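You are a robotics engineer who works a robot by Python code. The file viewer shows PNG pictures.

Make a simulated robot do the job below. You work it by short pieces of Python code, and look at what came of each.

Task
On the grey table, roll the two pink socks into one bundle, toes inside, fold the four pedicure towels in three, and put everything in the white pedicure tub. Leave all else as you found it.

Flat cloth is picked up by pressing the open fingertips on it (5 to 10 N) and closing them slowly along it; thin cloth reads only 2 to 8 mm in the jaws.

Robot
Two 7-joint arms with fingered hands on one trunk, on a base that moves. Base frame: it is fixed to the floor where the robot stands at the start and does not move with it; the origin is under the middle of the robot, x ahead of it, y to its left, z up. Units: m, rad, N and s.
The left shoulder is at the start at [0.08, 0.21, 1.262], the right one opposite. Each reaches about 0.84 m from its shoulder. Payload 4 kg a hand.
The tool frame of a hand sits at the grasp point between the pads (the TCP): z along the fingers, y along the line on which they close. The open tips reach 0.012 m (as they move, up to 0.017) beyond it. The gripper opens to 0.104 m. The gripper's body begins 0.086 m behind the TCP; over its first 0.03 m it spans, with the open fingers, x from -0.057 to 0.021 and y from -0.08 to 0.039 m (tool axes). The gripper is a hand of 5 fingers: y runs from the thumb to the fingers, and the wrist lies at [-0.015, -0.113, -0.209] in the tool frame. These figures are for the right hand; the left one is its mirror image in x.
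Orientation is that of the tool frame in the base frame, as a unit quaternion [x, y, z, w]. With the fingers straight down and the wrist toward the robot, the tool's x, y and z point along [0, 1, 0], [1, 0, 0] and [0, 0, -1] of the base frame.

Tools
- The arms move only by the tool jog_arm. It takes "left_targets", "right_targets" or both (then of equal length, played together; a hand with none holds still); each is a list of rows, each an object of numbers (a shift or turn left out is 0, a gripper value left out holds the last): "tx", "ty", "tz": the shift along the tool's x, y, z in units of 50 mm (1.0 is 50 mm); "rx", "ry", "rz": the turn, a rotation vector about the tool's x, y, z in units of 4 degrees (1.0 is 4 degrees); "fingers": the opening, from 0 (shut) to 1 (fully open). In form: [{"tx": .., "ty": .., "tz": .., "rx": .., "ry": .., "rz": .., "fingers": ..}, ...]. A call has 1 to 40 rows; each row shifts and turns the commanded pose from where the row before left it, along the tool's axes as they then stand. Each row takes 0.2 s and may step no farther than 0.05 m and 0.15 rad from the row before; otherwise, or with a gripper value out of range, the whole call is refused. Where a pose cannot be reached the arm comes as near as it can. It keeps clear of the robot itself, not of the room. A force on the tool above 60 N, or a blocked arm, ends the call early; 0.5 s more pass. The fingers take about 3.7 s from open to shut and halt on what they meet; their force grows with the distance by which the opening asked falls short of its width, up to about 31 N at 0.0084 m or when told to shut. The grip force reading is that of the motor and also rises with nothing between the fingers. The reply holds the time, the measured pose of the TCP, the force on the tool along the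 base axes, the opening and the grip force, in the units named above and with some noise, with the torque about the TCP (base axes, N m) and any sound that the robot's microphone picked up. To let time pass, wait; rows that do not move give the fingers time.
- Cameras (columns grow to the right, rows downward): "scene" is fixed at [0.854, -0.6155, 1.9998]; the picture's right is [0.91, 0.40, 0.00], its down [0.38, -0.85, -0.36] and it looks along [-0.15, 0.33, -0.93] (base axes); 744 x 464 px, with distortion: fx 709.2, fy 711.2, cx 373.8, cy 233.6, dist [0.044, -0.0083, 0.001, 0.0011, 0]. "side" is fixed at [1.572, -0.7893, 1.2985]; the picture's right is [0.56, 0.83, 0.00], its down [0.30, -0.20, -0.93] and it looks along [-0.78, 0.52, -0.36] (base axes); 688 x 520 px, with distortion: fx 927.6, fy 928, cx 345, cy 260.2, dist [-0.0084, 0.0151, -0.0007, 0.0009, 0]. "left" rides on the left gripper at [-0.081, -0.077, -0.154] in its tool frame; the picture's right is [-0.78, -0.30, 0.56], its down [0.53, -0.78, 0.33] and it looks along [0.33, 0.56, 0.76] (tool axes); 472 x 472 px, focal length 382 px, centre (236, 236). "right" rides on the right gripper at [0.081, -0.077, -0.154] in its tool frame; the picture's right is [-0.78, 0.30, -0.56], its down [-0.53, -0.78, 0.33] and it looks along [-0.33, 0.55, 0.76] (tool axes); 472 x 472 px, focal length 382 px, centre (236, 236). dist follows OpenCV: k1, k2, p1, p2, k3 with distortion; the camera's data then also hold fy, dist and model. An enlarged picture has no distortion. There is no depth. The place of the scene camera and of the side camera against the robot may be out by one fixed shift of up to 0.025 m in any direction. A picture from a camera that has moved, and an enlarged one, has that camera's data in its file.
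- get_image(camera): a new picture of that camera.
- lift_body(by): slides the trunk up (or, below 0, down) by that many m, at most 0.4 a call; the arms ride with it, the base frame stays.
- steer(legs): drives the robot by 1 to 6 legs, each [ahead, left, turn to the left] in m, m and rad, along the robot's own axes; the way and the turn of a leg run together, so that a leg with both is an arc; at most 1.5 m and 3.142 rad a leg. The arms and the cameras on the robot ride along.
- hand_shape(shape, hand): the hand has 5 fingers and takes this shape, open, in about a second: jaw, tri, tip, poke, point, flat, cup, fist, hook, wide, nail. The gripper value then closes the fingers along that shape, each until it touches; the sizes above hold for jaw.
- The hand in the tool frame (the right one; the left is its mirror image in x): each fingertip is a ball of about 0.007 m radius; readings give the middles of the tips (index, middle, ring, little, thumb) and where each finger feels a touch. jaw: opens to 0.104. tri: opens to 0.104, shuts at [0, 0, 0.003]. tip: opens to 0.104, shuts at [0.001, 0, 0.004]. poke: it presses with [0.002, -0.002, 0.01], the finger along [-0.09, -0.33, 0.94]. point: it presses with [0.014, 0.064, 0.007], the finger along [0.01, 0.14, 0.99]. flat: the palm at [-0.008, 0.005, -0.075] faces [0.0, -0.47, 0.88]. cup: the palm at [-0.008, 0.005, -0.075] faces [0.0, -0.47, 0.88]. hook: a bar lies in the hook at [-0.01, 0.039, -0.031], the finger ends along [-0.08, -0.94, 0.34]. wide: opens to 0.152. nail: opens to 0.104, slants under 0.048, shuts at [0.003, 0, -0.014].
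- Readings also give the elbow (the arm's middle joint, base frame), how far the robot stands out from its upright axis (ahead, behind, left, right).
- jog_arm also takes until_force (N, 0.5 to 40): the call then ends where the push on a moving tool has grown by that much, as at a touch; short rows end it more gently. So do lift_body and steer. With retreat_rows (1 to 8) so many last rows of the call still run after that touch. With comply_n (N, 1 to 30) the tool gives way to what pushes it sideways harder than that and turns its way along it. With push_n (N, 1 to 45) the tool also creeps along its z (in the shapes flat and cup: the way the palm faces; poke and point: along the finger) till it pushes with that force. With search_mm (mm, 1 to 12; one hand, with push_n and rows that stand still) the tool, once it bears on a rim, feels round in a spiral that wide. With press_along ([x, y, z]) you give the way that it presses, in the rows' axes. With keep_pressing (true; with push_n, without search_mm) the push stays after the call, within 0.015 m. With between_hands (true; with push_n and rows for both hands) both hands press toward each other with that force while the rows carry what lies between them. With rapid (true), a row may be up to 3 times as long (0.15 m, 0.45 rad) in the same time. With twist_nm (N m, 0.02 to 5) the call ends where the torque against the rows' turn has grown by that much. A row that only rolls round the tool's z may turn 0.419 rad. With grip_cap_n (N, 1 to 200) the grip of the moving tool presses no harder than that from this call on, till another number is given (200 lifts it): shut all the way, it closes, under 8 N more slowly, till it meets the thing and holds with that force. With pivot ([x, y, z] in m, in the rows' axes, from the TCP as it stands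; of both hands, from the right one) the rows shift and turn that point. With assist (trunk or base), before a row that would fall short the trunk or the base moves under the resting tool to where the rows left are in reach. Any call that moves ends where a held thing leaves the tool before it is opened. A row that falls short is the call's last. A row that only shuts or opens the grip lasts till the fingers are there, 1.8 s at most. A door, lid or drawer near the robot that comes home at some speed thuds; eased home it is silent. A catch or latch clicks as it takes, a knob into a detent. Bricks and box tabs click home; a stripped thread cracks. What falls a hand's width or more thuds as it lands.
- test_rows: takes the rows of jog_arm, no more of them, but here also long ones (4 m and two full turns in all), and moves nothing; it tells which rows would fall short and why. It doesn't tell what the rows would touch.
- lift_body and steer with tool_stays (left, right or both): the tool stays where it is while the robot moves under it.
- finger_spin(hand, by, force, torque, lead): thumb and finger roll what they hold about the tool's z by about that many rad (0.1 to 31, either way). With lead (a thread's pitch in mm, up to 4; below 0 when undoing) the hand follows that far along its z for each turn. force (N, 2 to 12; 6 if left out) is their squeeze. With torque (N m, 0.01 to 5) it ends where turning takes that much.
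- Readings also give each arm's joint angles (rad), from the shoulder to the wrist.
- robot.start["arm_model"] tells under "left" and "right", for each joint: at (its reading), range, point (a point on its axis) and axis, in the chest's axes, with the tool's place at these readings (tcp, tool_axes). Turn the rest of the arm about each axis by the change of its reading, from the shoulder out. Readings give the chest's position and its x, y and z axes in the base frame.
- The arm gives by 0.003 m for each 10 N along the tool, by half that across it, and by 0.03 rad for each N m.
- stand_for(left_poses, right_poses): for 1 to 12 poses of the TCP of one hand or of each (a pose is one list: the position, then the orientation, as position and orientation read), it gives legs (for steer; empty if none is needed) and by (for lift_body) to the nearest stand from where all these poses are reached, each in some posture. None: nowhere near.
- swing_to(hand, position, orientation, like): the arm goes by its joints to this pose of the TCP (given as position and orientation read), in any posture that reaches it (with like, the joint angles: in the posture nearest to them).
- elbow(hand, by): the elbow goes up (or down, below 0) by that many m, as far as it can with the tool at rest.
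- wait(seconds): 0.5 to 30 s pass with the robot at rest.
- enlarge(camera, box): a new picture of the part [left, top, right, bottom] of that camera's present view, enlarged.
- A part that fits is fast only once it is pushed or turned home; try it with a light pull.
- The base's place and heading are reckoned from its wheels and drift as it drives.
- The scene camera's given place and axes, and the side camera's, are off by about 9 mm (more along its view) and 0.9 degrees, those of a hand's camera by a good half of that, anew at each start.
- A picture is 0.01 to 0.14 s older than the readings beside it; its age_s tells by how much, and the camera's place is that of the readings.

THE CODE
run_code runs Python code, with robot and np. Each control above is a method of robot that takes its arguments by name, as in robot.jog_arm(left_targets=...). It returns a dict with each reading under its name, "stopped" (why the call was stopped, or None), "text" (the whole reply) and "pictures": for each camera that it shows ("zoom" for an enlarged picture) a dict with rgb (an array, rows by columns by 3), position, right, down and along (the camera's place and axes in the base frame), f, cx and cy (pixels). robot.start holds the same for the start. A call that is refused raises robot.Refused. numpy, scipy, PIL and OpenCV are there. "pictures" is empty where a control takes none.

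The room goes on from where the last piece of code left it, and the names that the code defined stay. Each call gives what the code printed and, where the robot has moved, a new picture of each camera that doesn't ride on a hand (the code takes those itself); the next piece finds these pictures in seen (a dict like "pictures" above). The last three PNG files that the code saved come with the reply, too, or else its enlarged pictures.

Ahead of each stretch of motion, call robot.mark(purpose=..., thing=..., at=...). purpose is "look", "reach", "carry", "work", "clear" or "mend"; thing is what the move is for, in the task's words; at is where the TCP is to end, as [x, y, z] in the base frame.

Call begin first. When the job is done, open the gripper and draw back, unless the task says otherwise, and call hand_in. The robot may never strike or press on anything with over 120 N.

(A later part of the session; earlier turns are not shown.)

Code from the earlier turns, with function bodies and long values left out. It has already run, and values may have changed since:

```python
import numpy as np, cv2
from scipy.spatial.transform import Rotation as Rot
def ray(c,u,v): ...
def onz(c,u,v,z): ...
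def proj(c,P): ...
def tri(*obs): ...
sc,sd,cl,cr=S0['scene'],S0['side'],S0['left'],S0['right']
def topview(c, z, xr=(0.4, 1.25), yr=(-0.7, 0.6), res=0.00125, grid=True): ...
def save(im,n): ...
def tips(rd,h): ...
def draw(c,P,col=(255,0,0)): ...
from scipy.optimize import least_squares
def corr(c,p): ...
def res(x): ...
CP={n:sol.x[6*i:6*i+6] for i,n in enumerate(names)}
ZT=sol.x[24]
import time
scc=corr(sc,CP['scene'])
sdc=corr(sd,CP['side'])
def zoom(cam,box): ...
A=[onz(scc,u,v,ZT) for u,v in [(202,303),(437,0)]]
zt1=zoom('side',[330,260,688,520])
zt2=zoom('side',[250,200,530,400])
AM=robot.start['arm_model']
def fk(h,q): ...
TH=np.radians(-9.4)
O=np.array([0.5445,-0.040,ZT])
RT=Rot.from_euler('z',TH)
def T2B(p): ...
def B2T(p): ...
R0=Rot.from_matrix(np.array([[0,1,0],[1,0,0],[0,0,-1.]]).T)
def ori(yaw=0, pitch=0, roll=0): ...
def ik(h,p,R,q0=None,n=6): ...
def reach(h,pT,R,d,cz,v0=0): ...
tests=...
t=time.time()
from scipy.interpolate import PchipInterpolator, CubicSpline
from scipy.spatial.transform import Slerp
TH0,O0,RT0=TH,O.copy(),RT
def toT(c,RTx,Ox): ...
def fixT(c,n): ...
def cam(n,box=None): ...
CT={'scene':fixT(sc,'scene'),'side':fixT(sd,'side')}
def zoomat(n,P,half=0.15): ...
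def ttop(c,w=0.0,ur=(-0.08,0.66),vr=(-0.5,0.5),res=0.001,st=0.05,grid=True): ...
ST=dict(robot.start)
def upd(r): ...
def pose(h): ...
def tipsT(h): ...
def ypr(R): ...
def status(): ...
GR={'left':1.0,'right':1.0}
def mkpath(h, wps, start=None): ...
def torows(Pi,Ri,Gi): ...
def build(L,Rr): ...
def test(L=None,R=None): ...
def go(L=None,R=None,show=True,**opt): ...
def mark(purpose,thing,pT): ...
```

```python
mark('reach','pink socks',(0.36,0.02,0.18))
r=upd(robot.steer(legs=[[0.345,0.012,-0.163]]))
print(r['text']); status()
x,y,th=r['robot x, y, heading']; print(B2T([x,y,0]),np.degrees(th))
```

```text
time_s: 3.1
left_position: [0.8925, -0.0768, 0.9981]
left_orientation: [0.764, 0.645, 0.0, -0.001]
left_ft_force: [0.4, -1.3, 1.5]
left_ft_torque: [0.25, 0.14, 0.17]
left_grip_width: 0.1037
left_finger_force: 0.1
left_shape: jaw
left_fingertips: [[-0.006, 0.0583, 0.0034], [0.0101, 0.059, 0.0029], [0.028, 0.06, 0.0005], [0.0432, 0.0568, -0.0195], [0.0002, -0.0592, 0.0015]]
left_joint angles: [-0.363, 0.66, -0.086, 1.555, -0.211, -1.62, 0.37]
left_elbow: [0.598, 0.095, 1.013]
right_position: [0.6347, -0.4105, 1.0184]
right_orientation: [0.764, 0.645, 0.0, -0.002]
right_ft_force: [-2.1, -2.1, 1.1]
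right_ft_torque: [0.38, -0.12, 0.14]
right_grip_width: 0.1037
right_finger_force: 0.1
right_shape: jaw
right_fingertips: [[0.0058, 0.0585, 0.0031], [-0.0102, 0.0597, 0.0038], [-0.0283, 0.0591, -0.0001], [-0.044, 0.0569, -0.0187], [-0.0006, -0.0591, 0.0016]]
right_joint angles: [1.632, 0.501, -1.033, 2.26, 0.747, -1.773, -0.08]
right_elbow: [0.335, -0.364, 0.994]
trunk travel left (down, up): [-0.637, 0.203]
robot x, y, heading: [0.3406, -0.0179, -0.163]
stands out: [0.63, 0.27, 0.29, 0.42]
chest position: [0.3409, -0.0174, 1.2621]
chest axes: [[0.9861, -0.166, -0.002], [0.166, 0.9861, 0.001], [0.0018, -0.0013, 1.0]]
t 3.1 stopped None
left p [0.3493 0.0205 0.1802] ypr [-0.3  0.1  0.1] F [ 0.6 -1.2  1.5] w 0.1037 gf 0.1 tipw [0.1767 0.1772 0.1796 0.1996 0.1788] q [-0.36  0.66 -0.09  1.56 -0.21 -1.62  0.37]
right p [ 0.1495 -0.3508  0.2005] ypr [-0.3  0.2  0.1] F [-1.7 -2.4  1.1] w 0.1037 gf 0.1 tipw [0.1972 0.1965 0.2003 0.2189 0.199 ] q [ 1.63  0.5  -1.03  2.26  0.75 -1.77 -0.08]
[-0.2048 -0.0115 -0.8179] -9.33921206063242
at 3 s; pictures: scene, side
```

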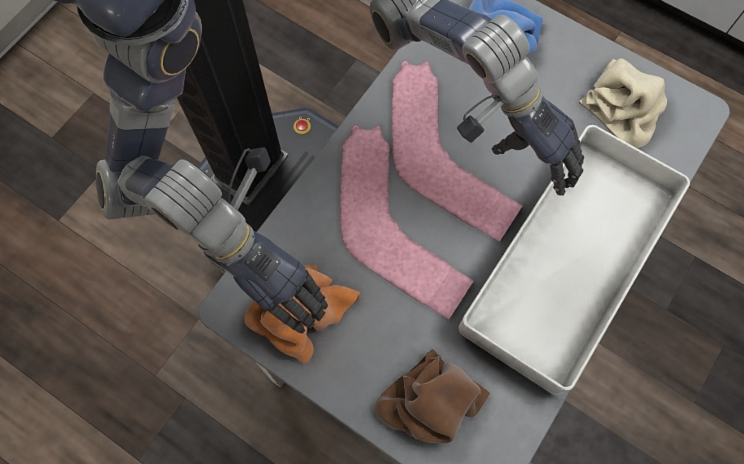

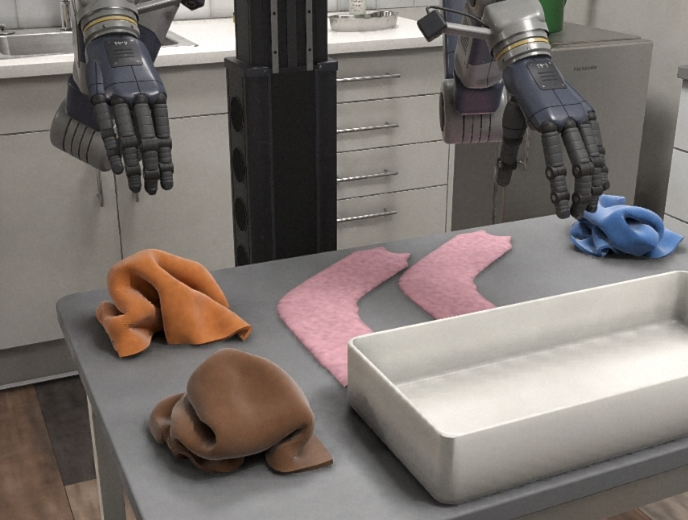

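```python
def drawtips(c):
    im=c['rgb'].copy()
    for h in('left','right'):
        for u,v in proj(c,tipsT(h)): cv2.circle(im,(int(round(u)),int(round(v))),3,(255,0,0),1)
    return im
f1=zoomat('scene',pose('left')[0],0.1);f2=zoomat('scene',pose('right')[0],0.1);f3=zoomat('side',pose('left')[0],0.1);f4=zoomat('side',pose('right')[0],0.1)
save(np.hstack([drawtips(f1),drawtips(f2)]),'c1.png');save(np.hstack([drawtips(f3),drawtips(f4)]),'c2.png')
for f,h in((f1,'left'),(f2,'right'),(f3,'left'),(f4,'right')): print(proj(f,tipsT(h)).round(0).tolist(),f['f'])
hl=cam('left');hr=cam('right')
save(np.hstack([hl['rgb'],hr['rgb']]),'hands.png')
RD1=dict(ST)
```

```text
[[488.0, 319.0], [509.0, 290.0], [533.0, 256.0], [557.0, 204.0], [253.0, 162.0]] 2674.5
[[494.0, 299.0], [474.0, 332.0], [447.0, 364.0], [417.0, 381.0], [263.0, 161.0]] 2414.2
[[425.0, 315.0], [462.0, 308.0], [505.0, 296.0], [538.0, 236.0], [258.0, 222.0]] 2644.5
[[399.0, 307.0], [356.0, 315.0], [304.0, 310.0], [253.0, 263.0], [309.0, 226.0]] 2702.2
at 3 s; pictures: c1.png, c2.png, hands.png
```

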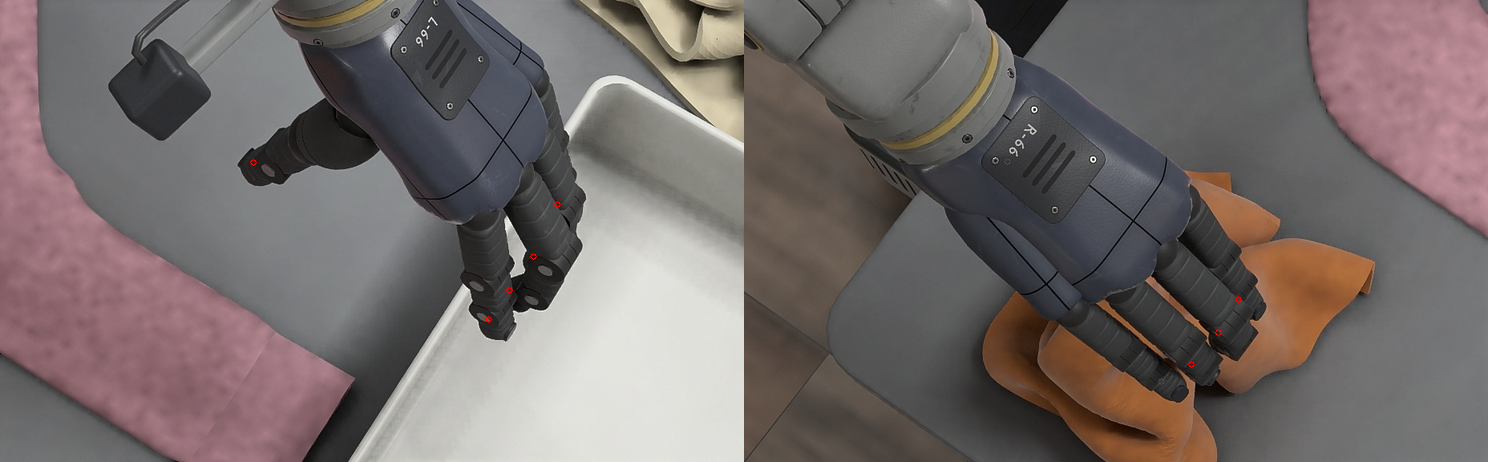

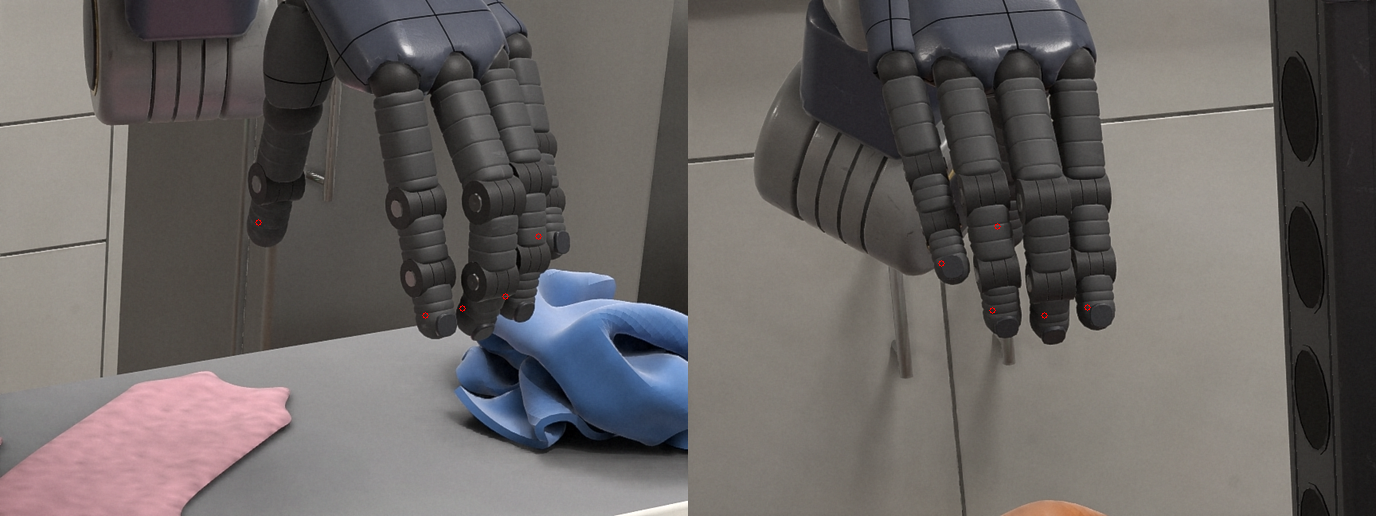

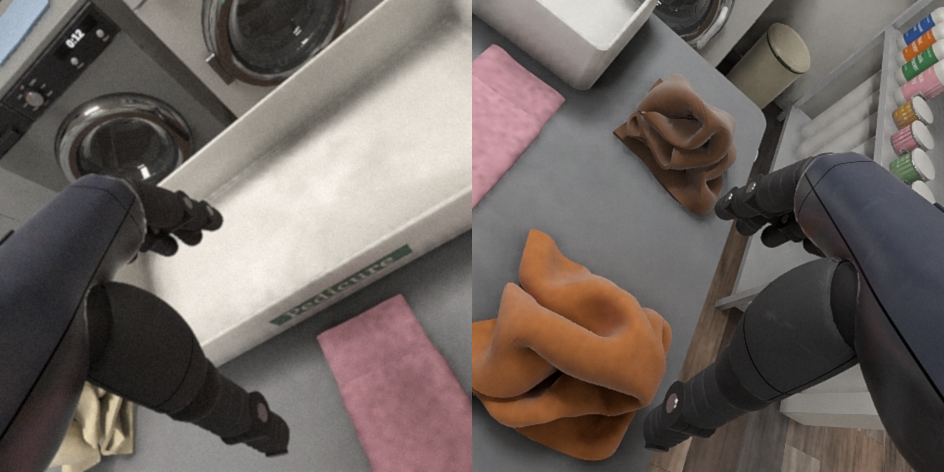

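```python
O=O0-RT.apply([0.005,0.001,0])
RLs=ori(-59); RRs=ori(0)
pl=np.array([0.0785,-0.039,0.035])+RLs.apply([-0.006,0,0]); pr=np.array([0.292,-0.168,0.035])+RRs.apply([0.006,0,0])
L=[((0.2,0.0,0.14),ori(-30),0.7,6),(pl+[0,0,0.02],RLs,0.47,6),(pl,RLs,0.45,3)]
Rr=[((0.22,-0.25,0.16),RRs,0.7,6),(pr+[0,0,0.02],RRs,0.47,6),(pr,RRs,0.45,3)]
test(L,Rr)
```

```text
every row is in reach
left fingertips at the last pose, as now bent (base frame): [[0.62, -0.149, 0.851], [0.636, -0.144, 0.85], [0.652, -0.138, 0.854], [0.665, -0.13, 0.873], [0.582, -0.038, 0.851]]
right fingertips at the last pose, as now bent (base frame): [[0.858, -0.25, 0.85], [0.856, -0.267, 0.85], [0.854, -0.284, 0.854], [0.849, -0.298, 0.873], [0.742, -0.237, 0.851]]
at 3 s; pictures: scene, side
```

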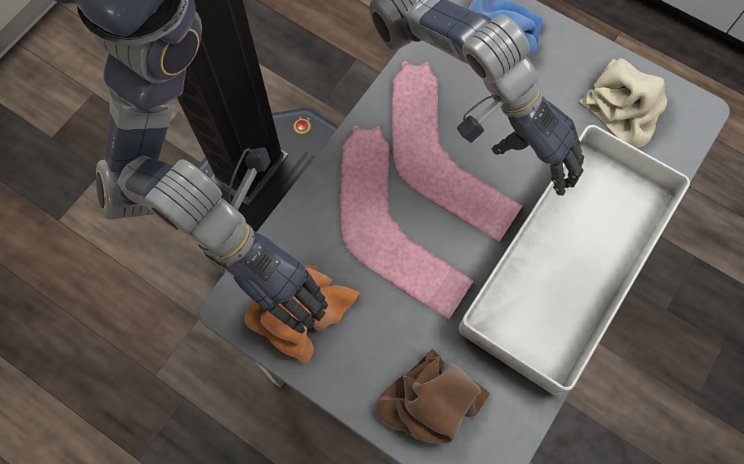

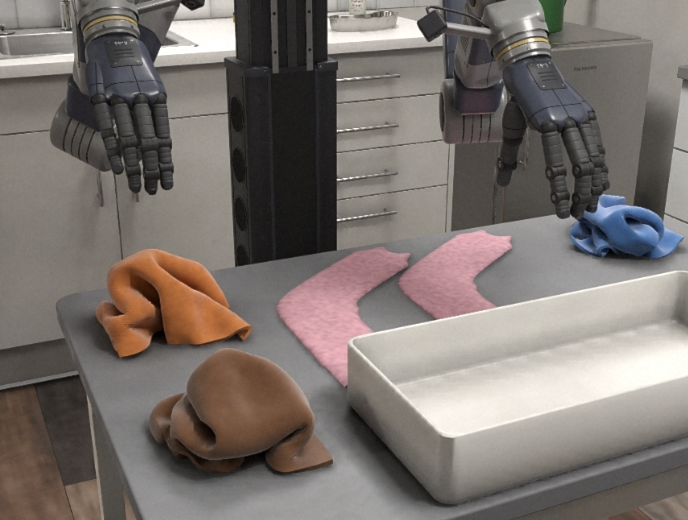

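```python
pl[2]=pr[2]=0.042
L=[((0.2,0.0,0.15),ori(-30),0.7,6),(pl+[0,0,0.02],RLs,0.47,6),(pl,RLs,0.45,3)]
Rr=[((0.22,-0.25,0.16),RRs,0.7,6),(pr+[0,0,0.02],RRs,0.47,6),(pr,RRs,0.45,3)]
mark('reach','pink sock',pr-[0,0,0.025])
r=go(L,Rr)
print(ST['left_fingertips'],ST['right_fingertips'])
hl=cam('left');hr=cam('right')
save(np.hstack([hl['rgb'],hr['rgb']]),'hands.png')
```

```text
["left joints allow a turn about the tool's z of: [2.443, -1.571]", "right joints allow a turn about the tool's z of: [1.396, -3.491]"]
t 7.3 stopped None
left p [ 0.0724 -0.0413  0.0422] ypr [-58.8  -0.1   0.1] F [-0.8 -0.2  1.5] w 0.0466 gf 0.1 tipw [0.0384 0.0382 0.0423 0.0539 0.039 ] q [-0.47 -0.23 -0.24  2.05  0.16 -1.21 -0.35]
right p [ 0.2905 -0.1608  0.0433] ypr [-0.3  0.2 -0. ] F [-2.  -0.8  0.3] w 0.0469 gf 0.1 tipw [0.0398 0.0394 0.0436 0.0554 0.0406] q [ 0.92  0.38 -1.33  1.74  0.08 -1.24  0.5 ]
[[-0.0063, 0.0301, 0.0038], [0.0105, 0.0295, 0.0041], [0.0268, 0.0315, 0.0], [0.0426, 0.0333, -0.0116], [0.0, -0.0308, 0.0031]] [[0.0063, 0.031, 0.0034], [-0.0106, 0.0302, 0.0038], [-0.0267, 0.031, -0.0004], [-0.043, 0.0334, -0.0122], [-0.0005, -0.0304, 0.0028]]
at 7 s; pictures: scene, side, hands.png
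```

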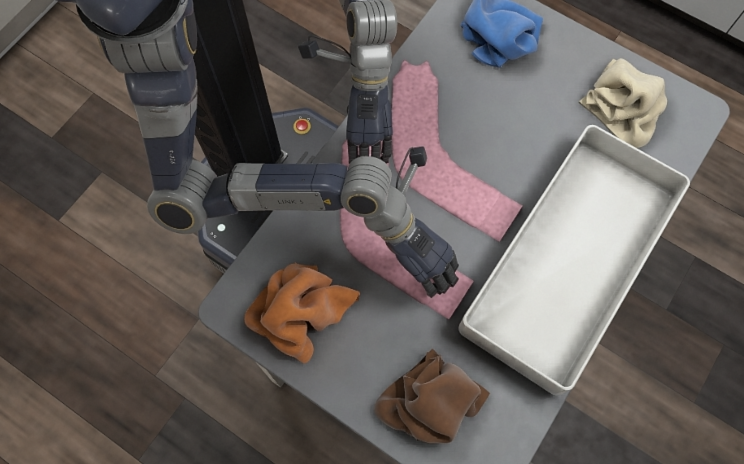

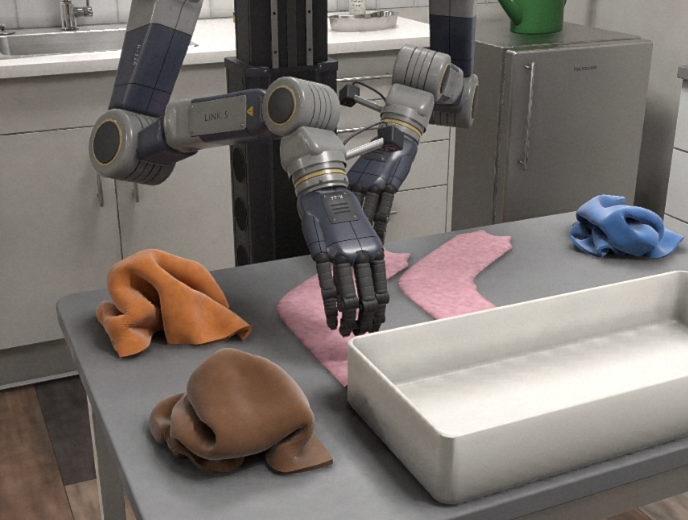

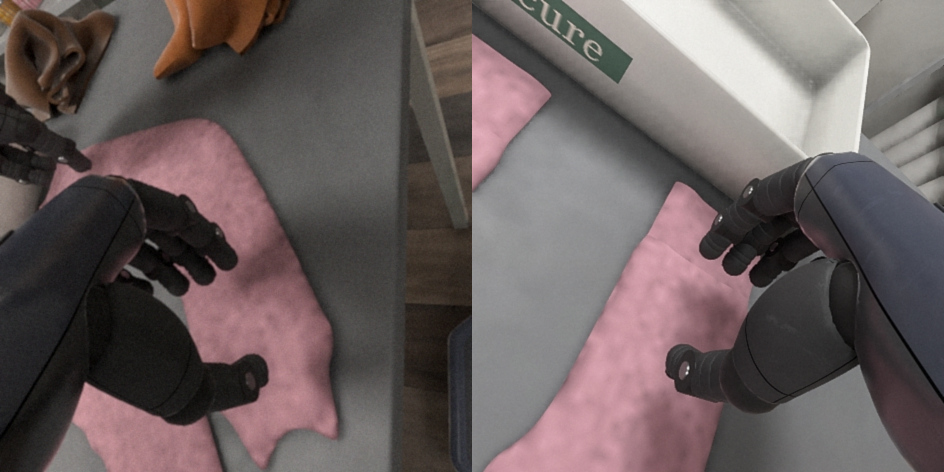

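```python
pl2=pl.copy();pl2[2]=0.0;pr2=pr.copy();pr2[2]=0.0
r=go([(pl2,RLs,None,10)],[(pr2,RRs,None,10)],until_force=6)
print(r['text'])
```

```text
["left joints allow a turn about the tool's z of: [2.443, -1.571]", "right joints allow a turn about the tool's z of: [1.745, -3.491]", "stopped in row 9 (right hand): the force on the tool changed by as much as was asked; the commanded pose now lies on the row's line, as far along as the tool got"]
t 9.6 stopped stopped in row 9 (right hand): the force on the tool changed by as much as was asked; the commanded pose now lies on the row's line, as far along as the tool got
left p [ 0.0737 -0.0421  0.0156] ypr [-58.8  -0.2   0.1] F [0.5 0.3 3.2] w 0.0473 gf 0.0 tipw [0.0119 0.0116 0.0157 0.0274 0.0123] q [-0.47 -0.25 -0.23  1.97  0.17 -1.11 -0.38]
right p [ 0.2923 -0.1619  0.0151] ypr [ 0.3 -0.  -0.3] F [-0.2 -1.2  2.7] w 0.0469 gf 0.1 tipw [0.0112 0.011  0.0156 0.0275 0.0123] q [ 0.96  0.33 -1.36  1.66  0.04 -1.14  0.47]
time_s: 9.6
left_position: [0.6052, -0.0937, 0.8335]
left_orientation: [0.982, 0.189, 0.001, 0.002]
left_ft_force: [0.5, 0.2, 3.2]
left_ft_torque: [0.05, 0.06, 0.07]
left_grip_width: 0.0473
left_finger_force: 0.0
left_shape: jaw
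left_fingertips: [[-0.0063, 0.0301, 0.0038], [0.0114, 0.0295, 0.0041], [0.0268, 0.0315, 0.0], [0.0426, 0.0333, -0.0116], [0.0, -0.0308, 0.0031]]
left_joint angles: [-0.468, -0.251, -0.227, 1.97, 0.171, -1.114, -0.382]
left_elbow: [0.38, 0.237, 0.977]
right_position: [0.8013, -0.2476, 0.833]
right_orientation: [0.761, 0.649, -0.002, 0.002]
right_ft_force: [-0.4, -1.2, 2.7]
right_ft_torque: [0.12, 0.0, 0.11]
right_grip_width: 0.0469
right_finger_force: 0.1
right_shape: jaw
right_fingertips: [[0.0062, 0.0304, 0.0038], [-0.011, 0.0307, 0.0041], [-0.0267, 0.031, -0.0004], [-0.043, 0.0334, -0.0122], [-0.0005, -0.0304, 0.0028]]
right_joint angles: [0.958, 0.328, -1.356, 1.665, 0.038, -1.145, 0.469]
right_elbow: [0.405, -0.328, 0.977]
left joints allow a turn about the tool's z of: [2.443, -1.571]
right joints allow a turn about the tool's z of: [1.745, -3.491]
trunk travel left (down, up): [-0.638, 0.202]
robot x, y, heading: [0.3406, -0.0178, -0.163]
stands out: [0.56, 0.27, 0.32, 0.36]
chest position: [0.3401, -0.0162, 1.2622]
chest axes: [[0.9861, -0.166, -0.0012], [0.166, 0.9861, 0.0003], [0.0012, -0.0005, 1.0]]
stopped in row 9 (right hand): the force on the tool changed by as much as was asked; the commanded pose now lies on the row's line, as far along as the tool got
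at 10 s; pictures: scene, side
```

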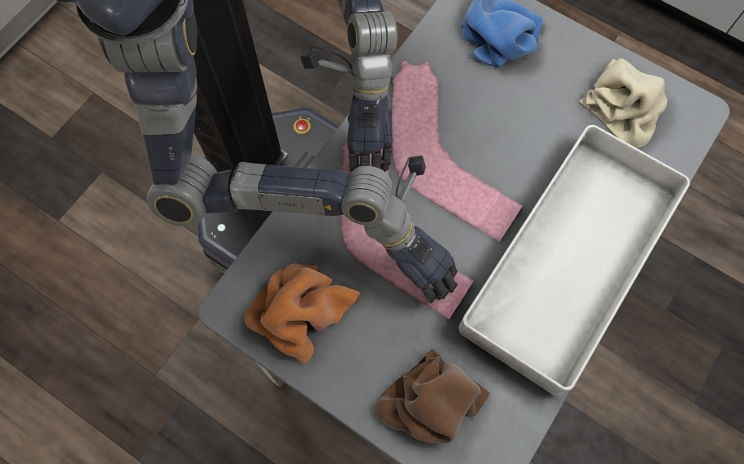

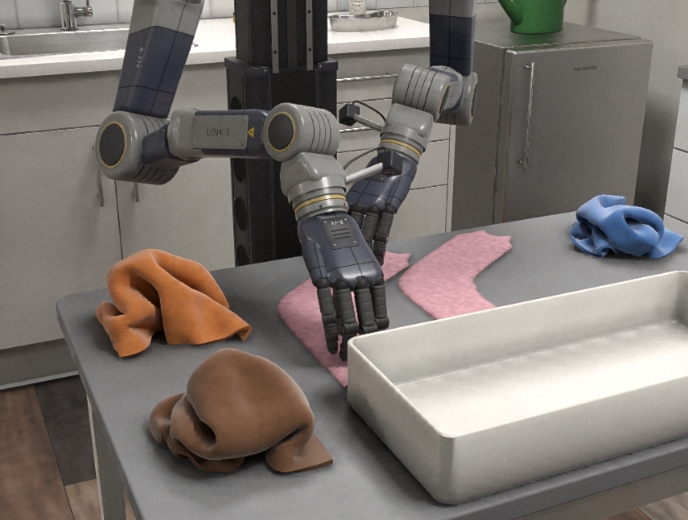

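```python
def pinch(hands,push=7,n=10,pre=4,**opt):
    kw={}
    for h in hands:
        g=GR[h]
        kw[h+'_targets']=[dict(tx=0.)]*pre+[dict(fingers=float(g*(1-(i+1)/n))) for i in range(n)]+[dict(fingers=0.)]*2
        GR[h]=0.
    r=upd(robot.jog_arm(**kw,push_n=push,**opt))
    print([l for l in r['text'].split('\n') if 'touch' in l or 'push' in l or 'stop' in l or 'feel' in l or 'sound' in l]); status(); return r
mark('reach','pink sock',(0.292,-0.162,0.013))
r=pinch(['left','right'])
print(r['text'])
hl=cam('left');hr=cam('right')
save(np.hstack([hl['rgb'],hr['rgb']]),'hands.png')
```

```text
['stopped in row 14 (right hand): the held thing left the tool; the commanded pose is now the measured one']
t 16.0 stopped stopped in row 14 (right hand): the held thing left the tool; the commanded pose is now the measured one
left p [ 0.0734 -0.0423  0.0151] ypr [-58.8  -0.2  -0.2] F [ 0.6 -0.4  3.2] w 0.0044 gf 30.9 tipw [0.0116 0.0132 0.0151 0.0264 0.0146] q [-0.47 -0.25 -0.23  1.97  0.18 -1.11 -0.38]
right p [ 0.2922 -0.1613  0.0144] ypr [ 0.4 -0.2  0.1] F [-1.2 -0.1  5.6] w 0.0 gf 0.1 tipw [0.0106 0.0101 0.0147 0.0264 0.0155] q [ 0.97  0.32 -1.35  1.66  0.04 -1.13  0.46]
time_s: 16.0
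left_position: [0.6049, -0.0939, 0.833]
left_orientation: [0.982, 0.189, -0.001, 0.002]
left_ft_force: [0.5, -0.5, 3.2]
left_mean force: [0.61, -0.71, 6.7]
left_ft_torque: [0.26, 0.1, 0.08]
left_grip_width: 0.0044
left_finger_force: 30.9
left_shape: jaw
left_fingertips: [[-0.0047, 0.0103, 0.0035], [0.0128, 0.0064, 0.0019], [0.0267, 0.0061, -0.0001], [0.0433, 0.0089, -0.0114], [-0.0011, -0.0018, 0.0005]]
left_joint angles: [-0.466, -0.25, -0.227, 1.967, 0.175, -1.114, -0.382]
left_elbow: [0.38, 0.237, 0.976]
right_position: [0.8013, -0.247, 0.8323]
right_orientation: [0.76, 0.649, 0.002, 0.001]
right_ft_force: [-1.2, 0.1, 5.6]
right_mean force: [-1.21, -1.04, 6.54]
right_ft_torque: [0.03, -0.13, 0.08]
right_grip_width: 0.0
right_finger_force: 0.1
right_shape: jaw
right_fingertips: [[0.0073, 0.0032, 0.0038], [-0.0112, 0.0063, 0.0043], [-0.0278, 0.0015, -0.0004], [-0.0431, 0.0026, -0.0121], [-0.0013, 0.0073, -0.0011]]
right_joint angles: [0.967, 0.319, -1.354, 1.663, 0.042, -1.133, 0.459]
right_elbow: [0.403, -0.326, 0.976]
left joints allow a turn about the tool's z of: [2.443, -1.571]
right joints allow a turn about the tool's z of: [1.745, -3.491]
trunk travel left (down, up): [-0.637, 0.203]
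robot x, y, heading: [0.3406, -0.0178, -0.163]
stands out: [0.54, 0.27, 0.32, 0.36]
chest position: [0.3396, -0.0158, 1.2623]
chest axes: [[0.9861, -0.1659, -0.0008], [0.1659, 0.9861, 0.0], [0.0008, -0.0001, 1.0]]
stopped in row 14 (right hand): the held thing left the tool; the commanded pose is now the measured one
at 16 s; pictures: scene, side, hands.png
```

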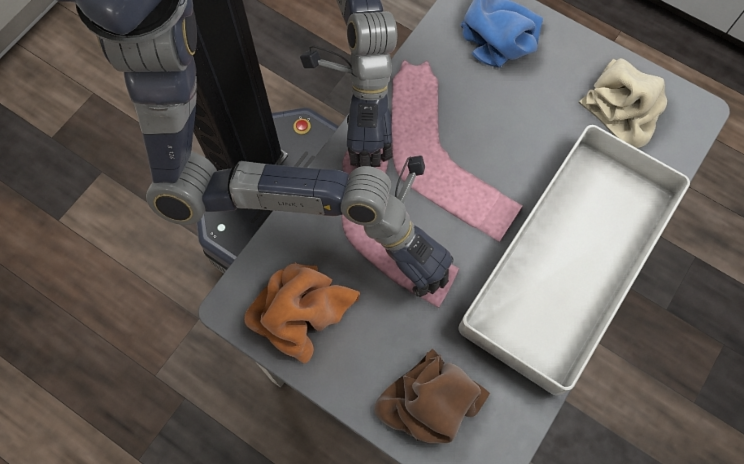

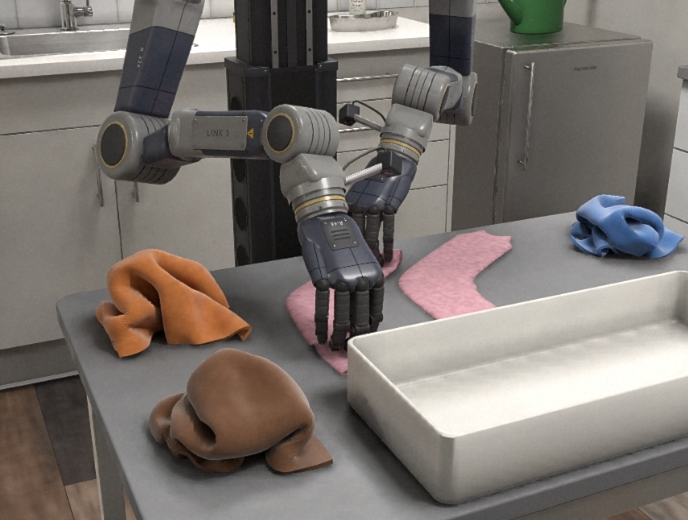

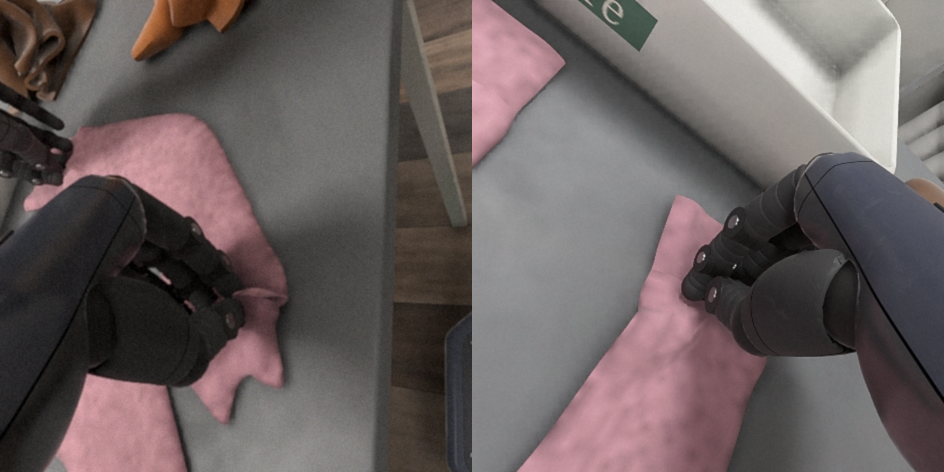

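```python
h1=cam('left',[130,200,340,440]);h2=cam('right',[130,170,340,410])
save(np.hstack([h1['rgb'],h2['rgb']]),'hands.png')
s1=zoomat('scene',(0.2,-0.1,0),0.2); save(ttop(s1,0.004,(-0.05,0.45),(-0.3,0.25),0.0007),'top.png')
s2=zoomat('side',(0.2,-0.12,0.02),0.1); save(s2['rgb'],'z2.png')
```

```text
at 20 s; pictures: hands.png, top.png, z2.png
```

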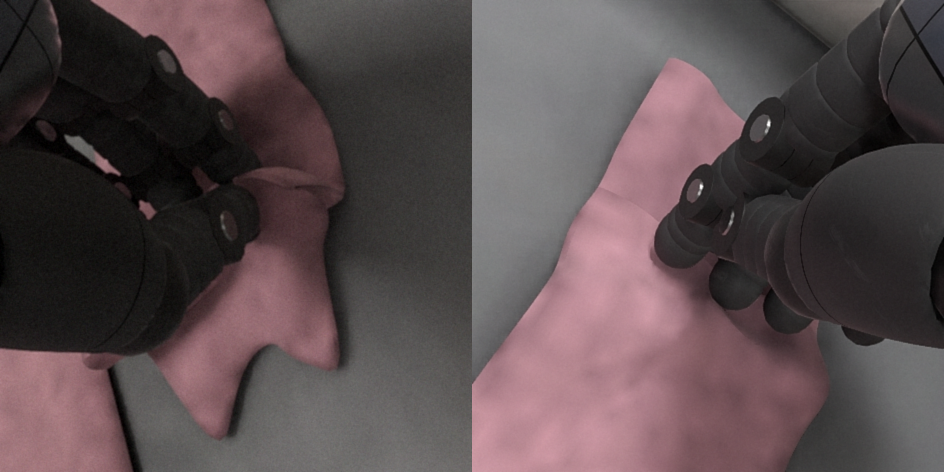

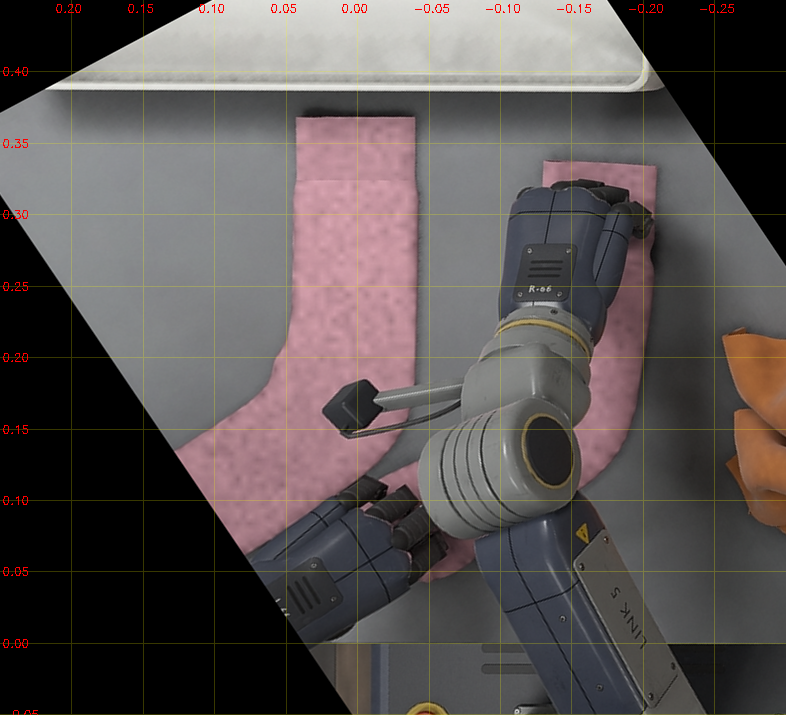

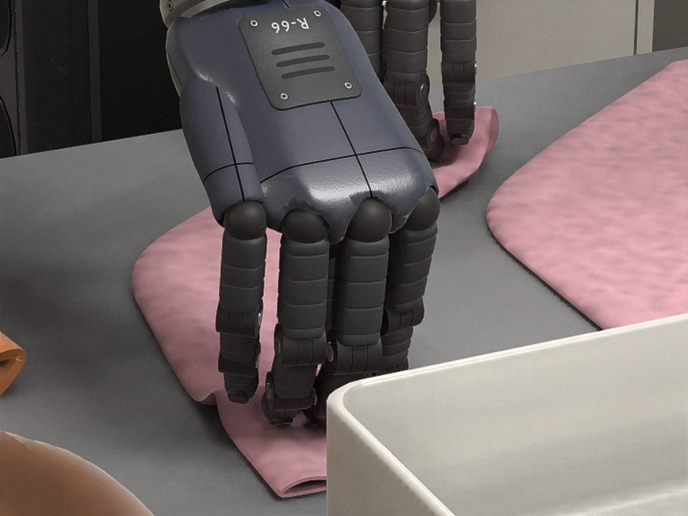

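```python
RRs=ori(0,-1.8)
pr=np.array([0.275,-0.162,0.016])
mark('mend','pink sock',pr)
r=go(None,[((0.288,-0.162,0.028),RRs,0.1,3),((0.275,-0.162,0.026),RRs,0.5,7),(pr,RRs,0.5,4)],grip_cap_n=16)
r=pinch(['right'],push=9)
print(ST['right_fingertips'])
h2=cam('right',[130,170,340,410]); save(h2['rgb'],'hands.png')
```

```text
["right joints allow a turn about the tool's z of: [1.571, -3.665]"]
t 24.0 stopped None
left p [ 0.074  -0.0427  0.016 ] ypr [-58.8  -0.4   0. ] F [ 0.9 -0.7  5.2] w 0.0017 gf 30.9 tipw [0.0109 0.0129 0.0157 0.0283 0.0155] q [-0.47 -0.25 -0.23  1.97  0.18 -1.11 -0.38]
right p [ 0.2749 -0.1624  0.0158] ypr [-0.1 -1.6 -0.1] F [-1.3 -1.8  4.2] w 0.0503 gf 0.0 tipw [0.0132 0.0124 0.016  0.0288 0.0113] q [ 1.14  0.18 -1.44  1.73 -0.05 -1.12  0.36]
[]
t 29.7 stopped None
left p [ 0.0736 -0.0428  0.0162] ypr [-58.8  -0.4   0. ] F [ 0.9 -1.1  5.2] w 0.001 gf 31.2 tipw [0.0111 0.0131 0.0159 0.0285 0.0166] q [-0.47 -0.25 -0.23  1.97  0.18 -1.11 -0.38]
right p [ 0.2758 -0.1624  0.0131] ypr [-0.1 -2.4 -0.1] F [-2.1 -1.5 10. ] w 0.0122 gf 15.9 tipw [0.0107 0.0106 0.0129 0.0258 0.0133] q [ 1.18  0.14 -1.45  1.72 -0.07 -1.08  0.33]
[[0.0062, 0.0121, 0.0029], [-0.0119, 0.0128, 0.003], [-0.0275, 0.01, 0.0007], [-0.0424, 0.0105, -0.0122], [0.001, -0.0049, -0.0004]]
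at 30 s; pictures: scene, side, hands.png
```

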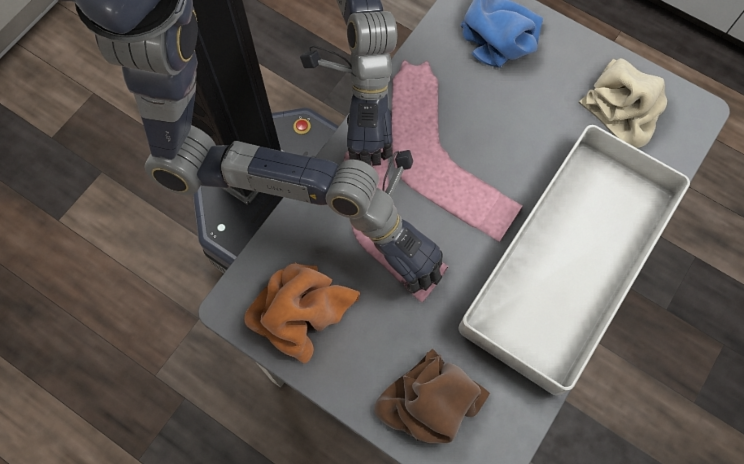

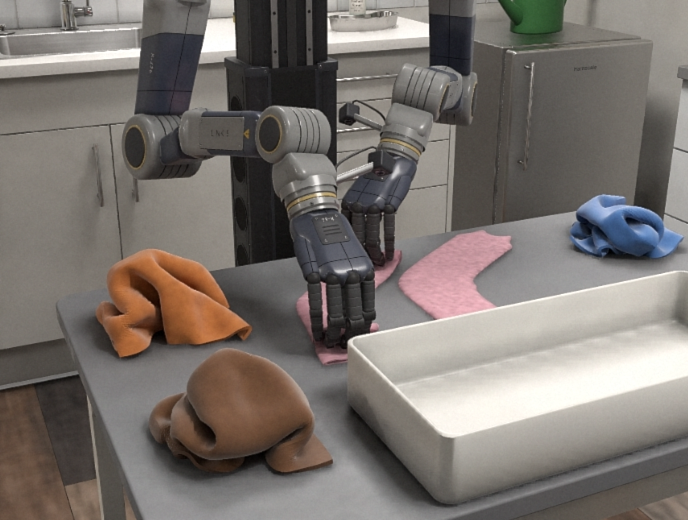

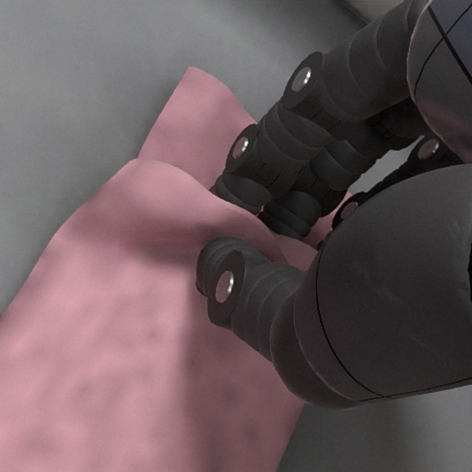

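```python
mark('carry','pink sock',(0.285,-0.03,0.10))
L=[((0.076,-0.035,0.05),None,None,4),((0.075,0.03,0.105),None,None,5),((0.068,0.085,0.10),None,None,4)]
Rr=[((0.277,-0.157,0.05),None,None,4),((0.275,-0.085,0.105),None,None,5),((0.268,-0.02,0.10),None,None,4)]
r=go(L,Rr,grip_cap_n=16)
s1=zoomat('scene',(0.2,0.0,0.05),0.22); s2=zoomat('side',(0.18,0.02,0.06),0.13); save(s1['rgb'],'z1.png');save(s2['rgb'],'z2.png')
hl=cam('left');hr=cam('right')
save(np.hstack([hl['rgb'],hr['rgb']]),'hands.png')
```

```text
["left joints allow a turn about the tool's z of: [0.524, -2.269]", "right joints allow a turn about the tool's z of: [0.873, -3.84]"]
t 32.9 stopped None
left p [0.0681 0.0853 0.0986] ypr [-58.8  -0.2  -0. ] F [-0.3 -1.3  1.4] w 0.001 gf 15.9 tipw [0.0935 0.0955 0.0983 0.1109 0.0987] q [-0.25 -0.37  0.14  2.34  0.54 -1.53 -0.79]
right p [ 0.2685 -0.0196  0.0952] ypr [-0.3 -1.8 -0.2] F [-0.9 -1.  -0.7] w 0.0102 gf 16.0 tipw [0.0926 0.0927 0.0949 0.1077 0.0954] q [ 0.27  0.54 -1.18  1.74 -0.04 -1.54  0.95]
at 33 s; pictures: scene, side, z1.png, z2.png, hands.png
```

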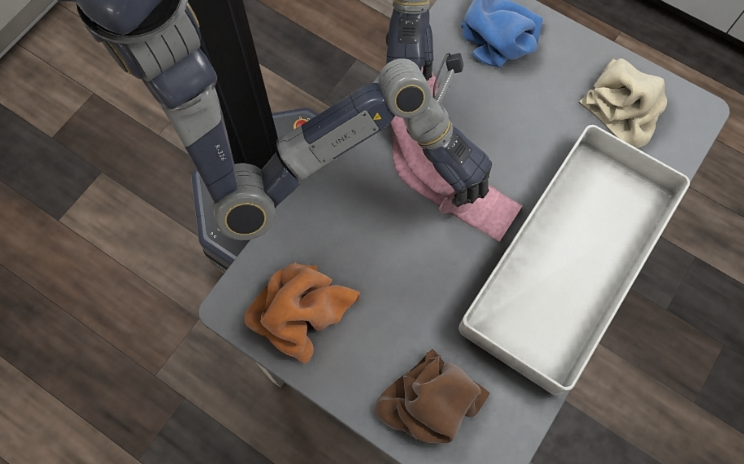

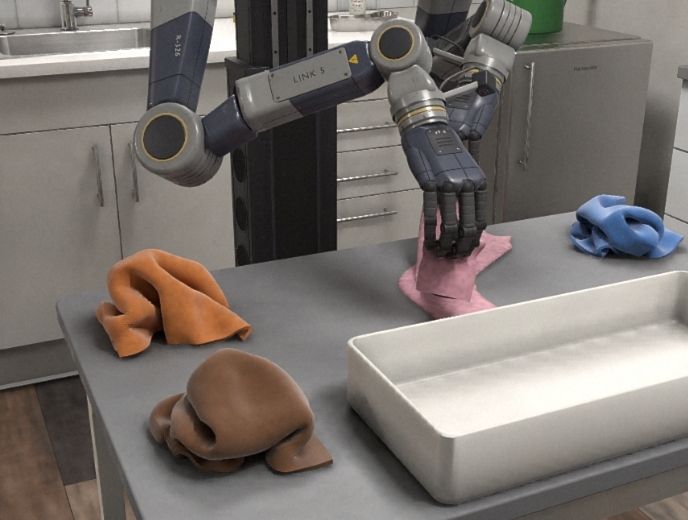

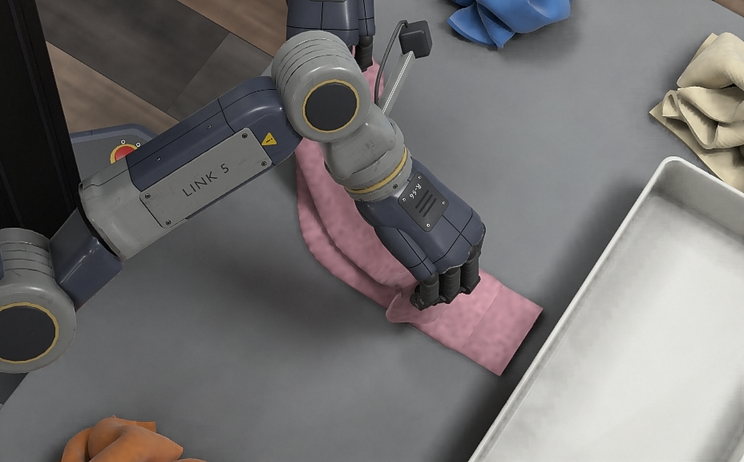

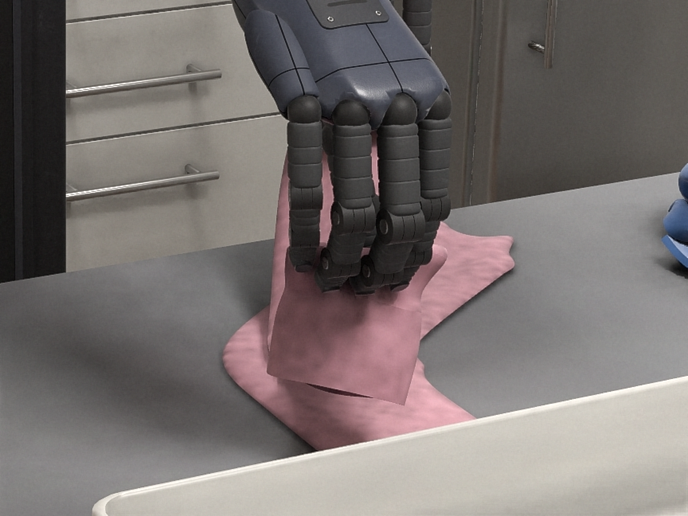

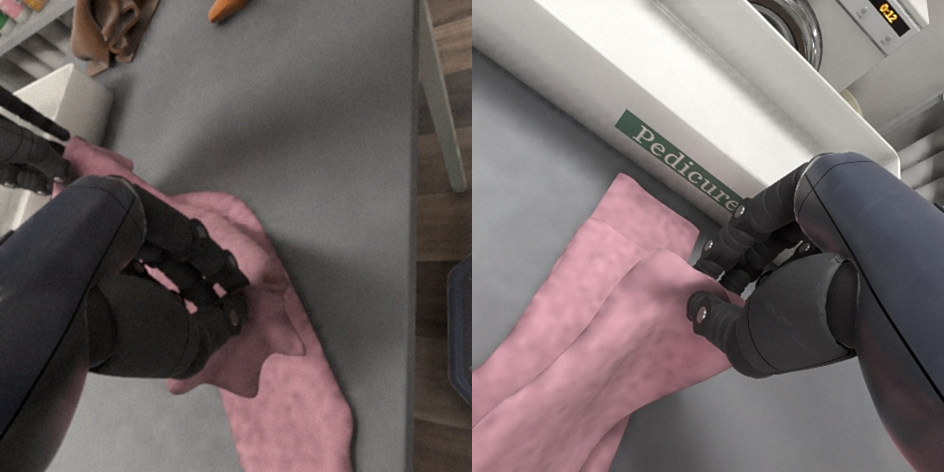

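```python
mark('carry','pink sock',(0.287,0.008,0.022))
L=[((0.085,0.092,0.088),ori(-59,12),None,4),((0.078,0.118,0.06),ori(-59,24),None,4),((0.074,0.126,0.045),ori(-59,25),None,3),((0.083,0.113,0.024),ori(-59,12),None,4)]
Rr=[((0.305,-0.005,0.078),ori(0,-22),None,4),((0.312,0.006,0.052),ori(0,-30),None,4),((0.298,0.009,0.036),ori(0,-24),None,3),((0.287,0.009,0.024),ori(0,-12),None,4)]
r=go(L,Rr)
s1=zoomat('scene',(0.2,0.05,0.02),0.2); s2=zoomat('side',(0.18,0.05,0.03),0.1); save(s1['rgb'],'z1.png');save(s2['rgb'],'z2.png')
hl=cam('left');hr=cam('right')
save(np.hstack([hl['rgb'],hr['rgb']]),'hands.png')
```

```text
["left joints allow a turn about the tool's z of: [0.698, -1.92]", "right joints allow a turn about the tool's z of: [2.269, -3.84]"]
t 36.8 stopped None
left p [0.0837 0.1135 0.0241] ypr [-59.2  12.3  -0. ] F [0. 0. 2.] w 0.001 gf 16.3 tipw [0.0166 0.0196 0.0232 0.035  0.0242] q [-0.28 -0.28  0.13  2.09  0.36 -1.52 -0.83]
right p [0.2865 0.0091 0.0237] ypr [  0.3 -11.9   0.1] F [-2.  -0.5  0.6] w 0.0099 gf 16.1 tipw [0.0233 0.0233 0.0247 0.0373 0.023 ] q [ 0.27  0.43 -1.31  1.52 -0.35 -1.22  1.16]
at 37 s; pictures: scene, side, z1.png, z2.png, hands.png
```

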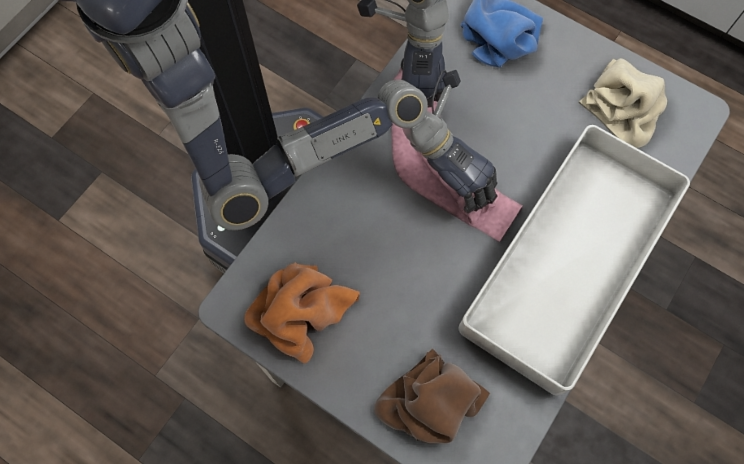

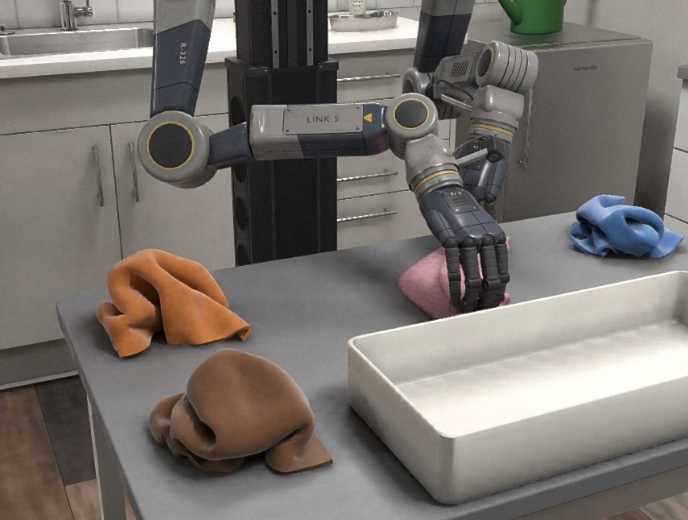

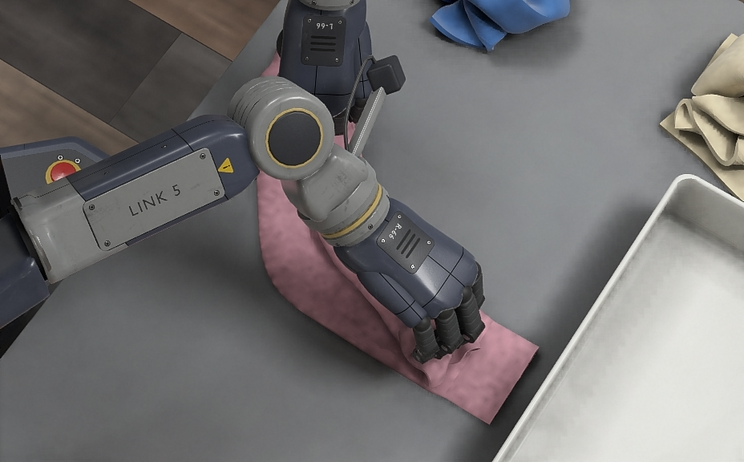

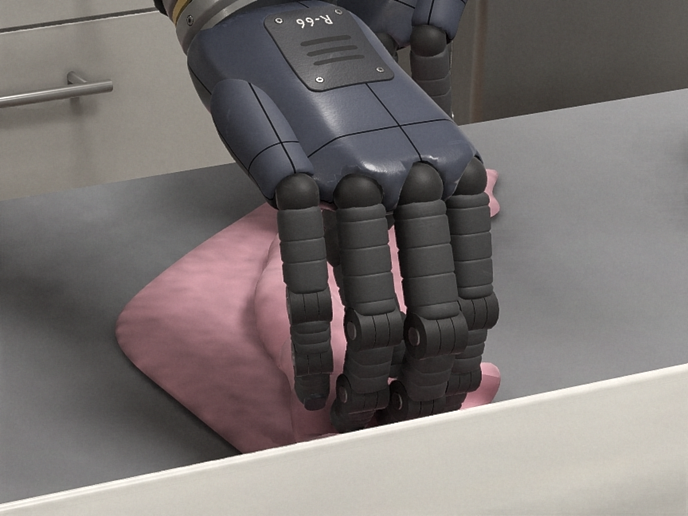

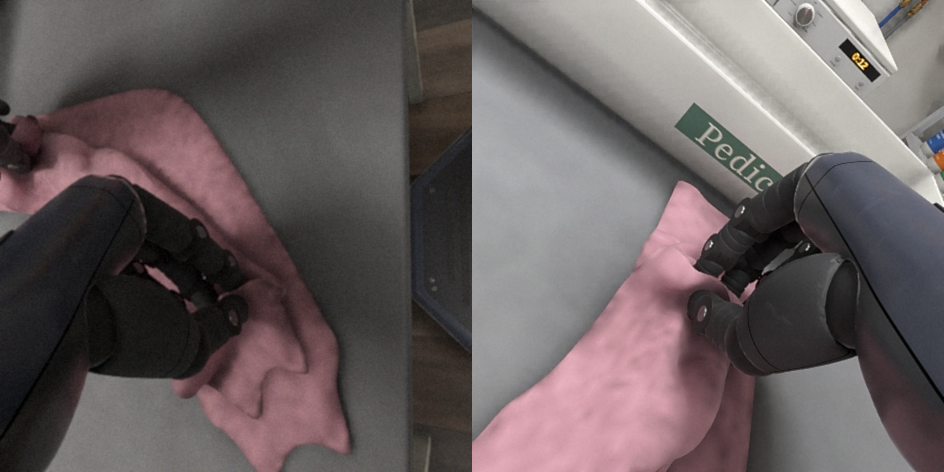

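```python
h1=cam('left',[0,60,280,340]);h2=cam('right',[0,190,280,470])
save(np.hstack([h1['rgb'],h2['rgb']]),'hands.png')
save(np.hstack([ttop(hl,0.008,(-0.02,0.42),(-0.1,0.25),0.0007),ttop(hr,0.008,(-0.02,0.42),(-0.1,0.25),0.0007),ttop(s1,0.008,(-0.02,0.42),(-0.1,0.25),0.0007)]),'top.png')
```

```text
at 37 s; pictures: hands.png, top.png
```

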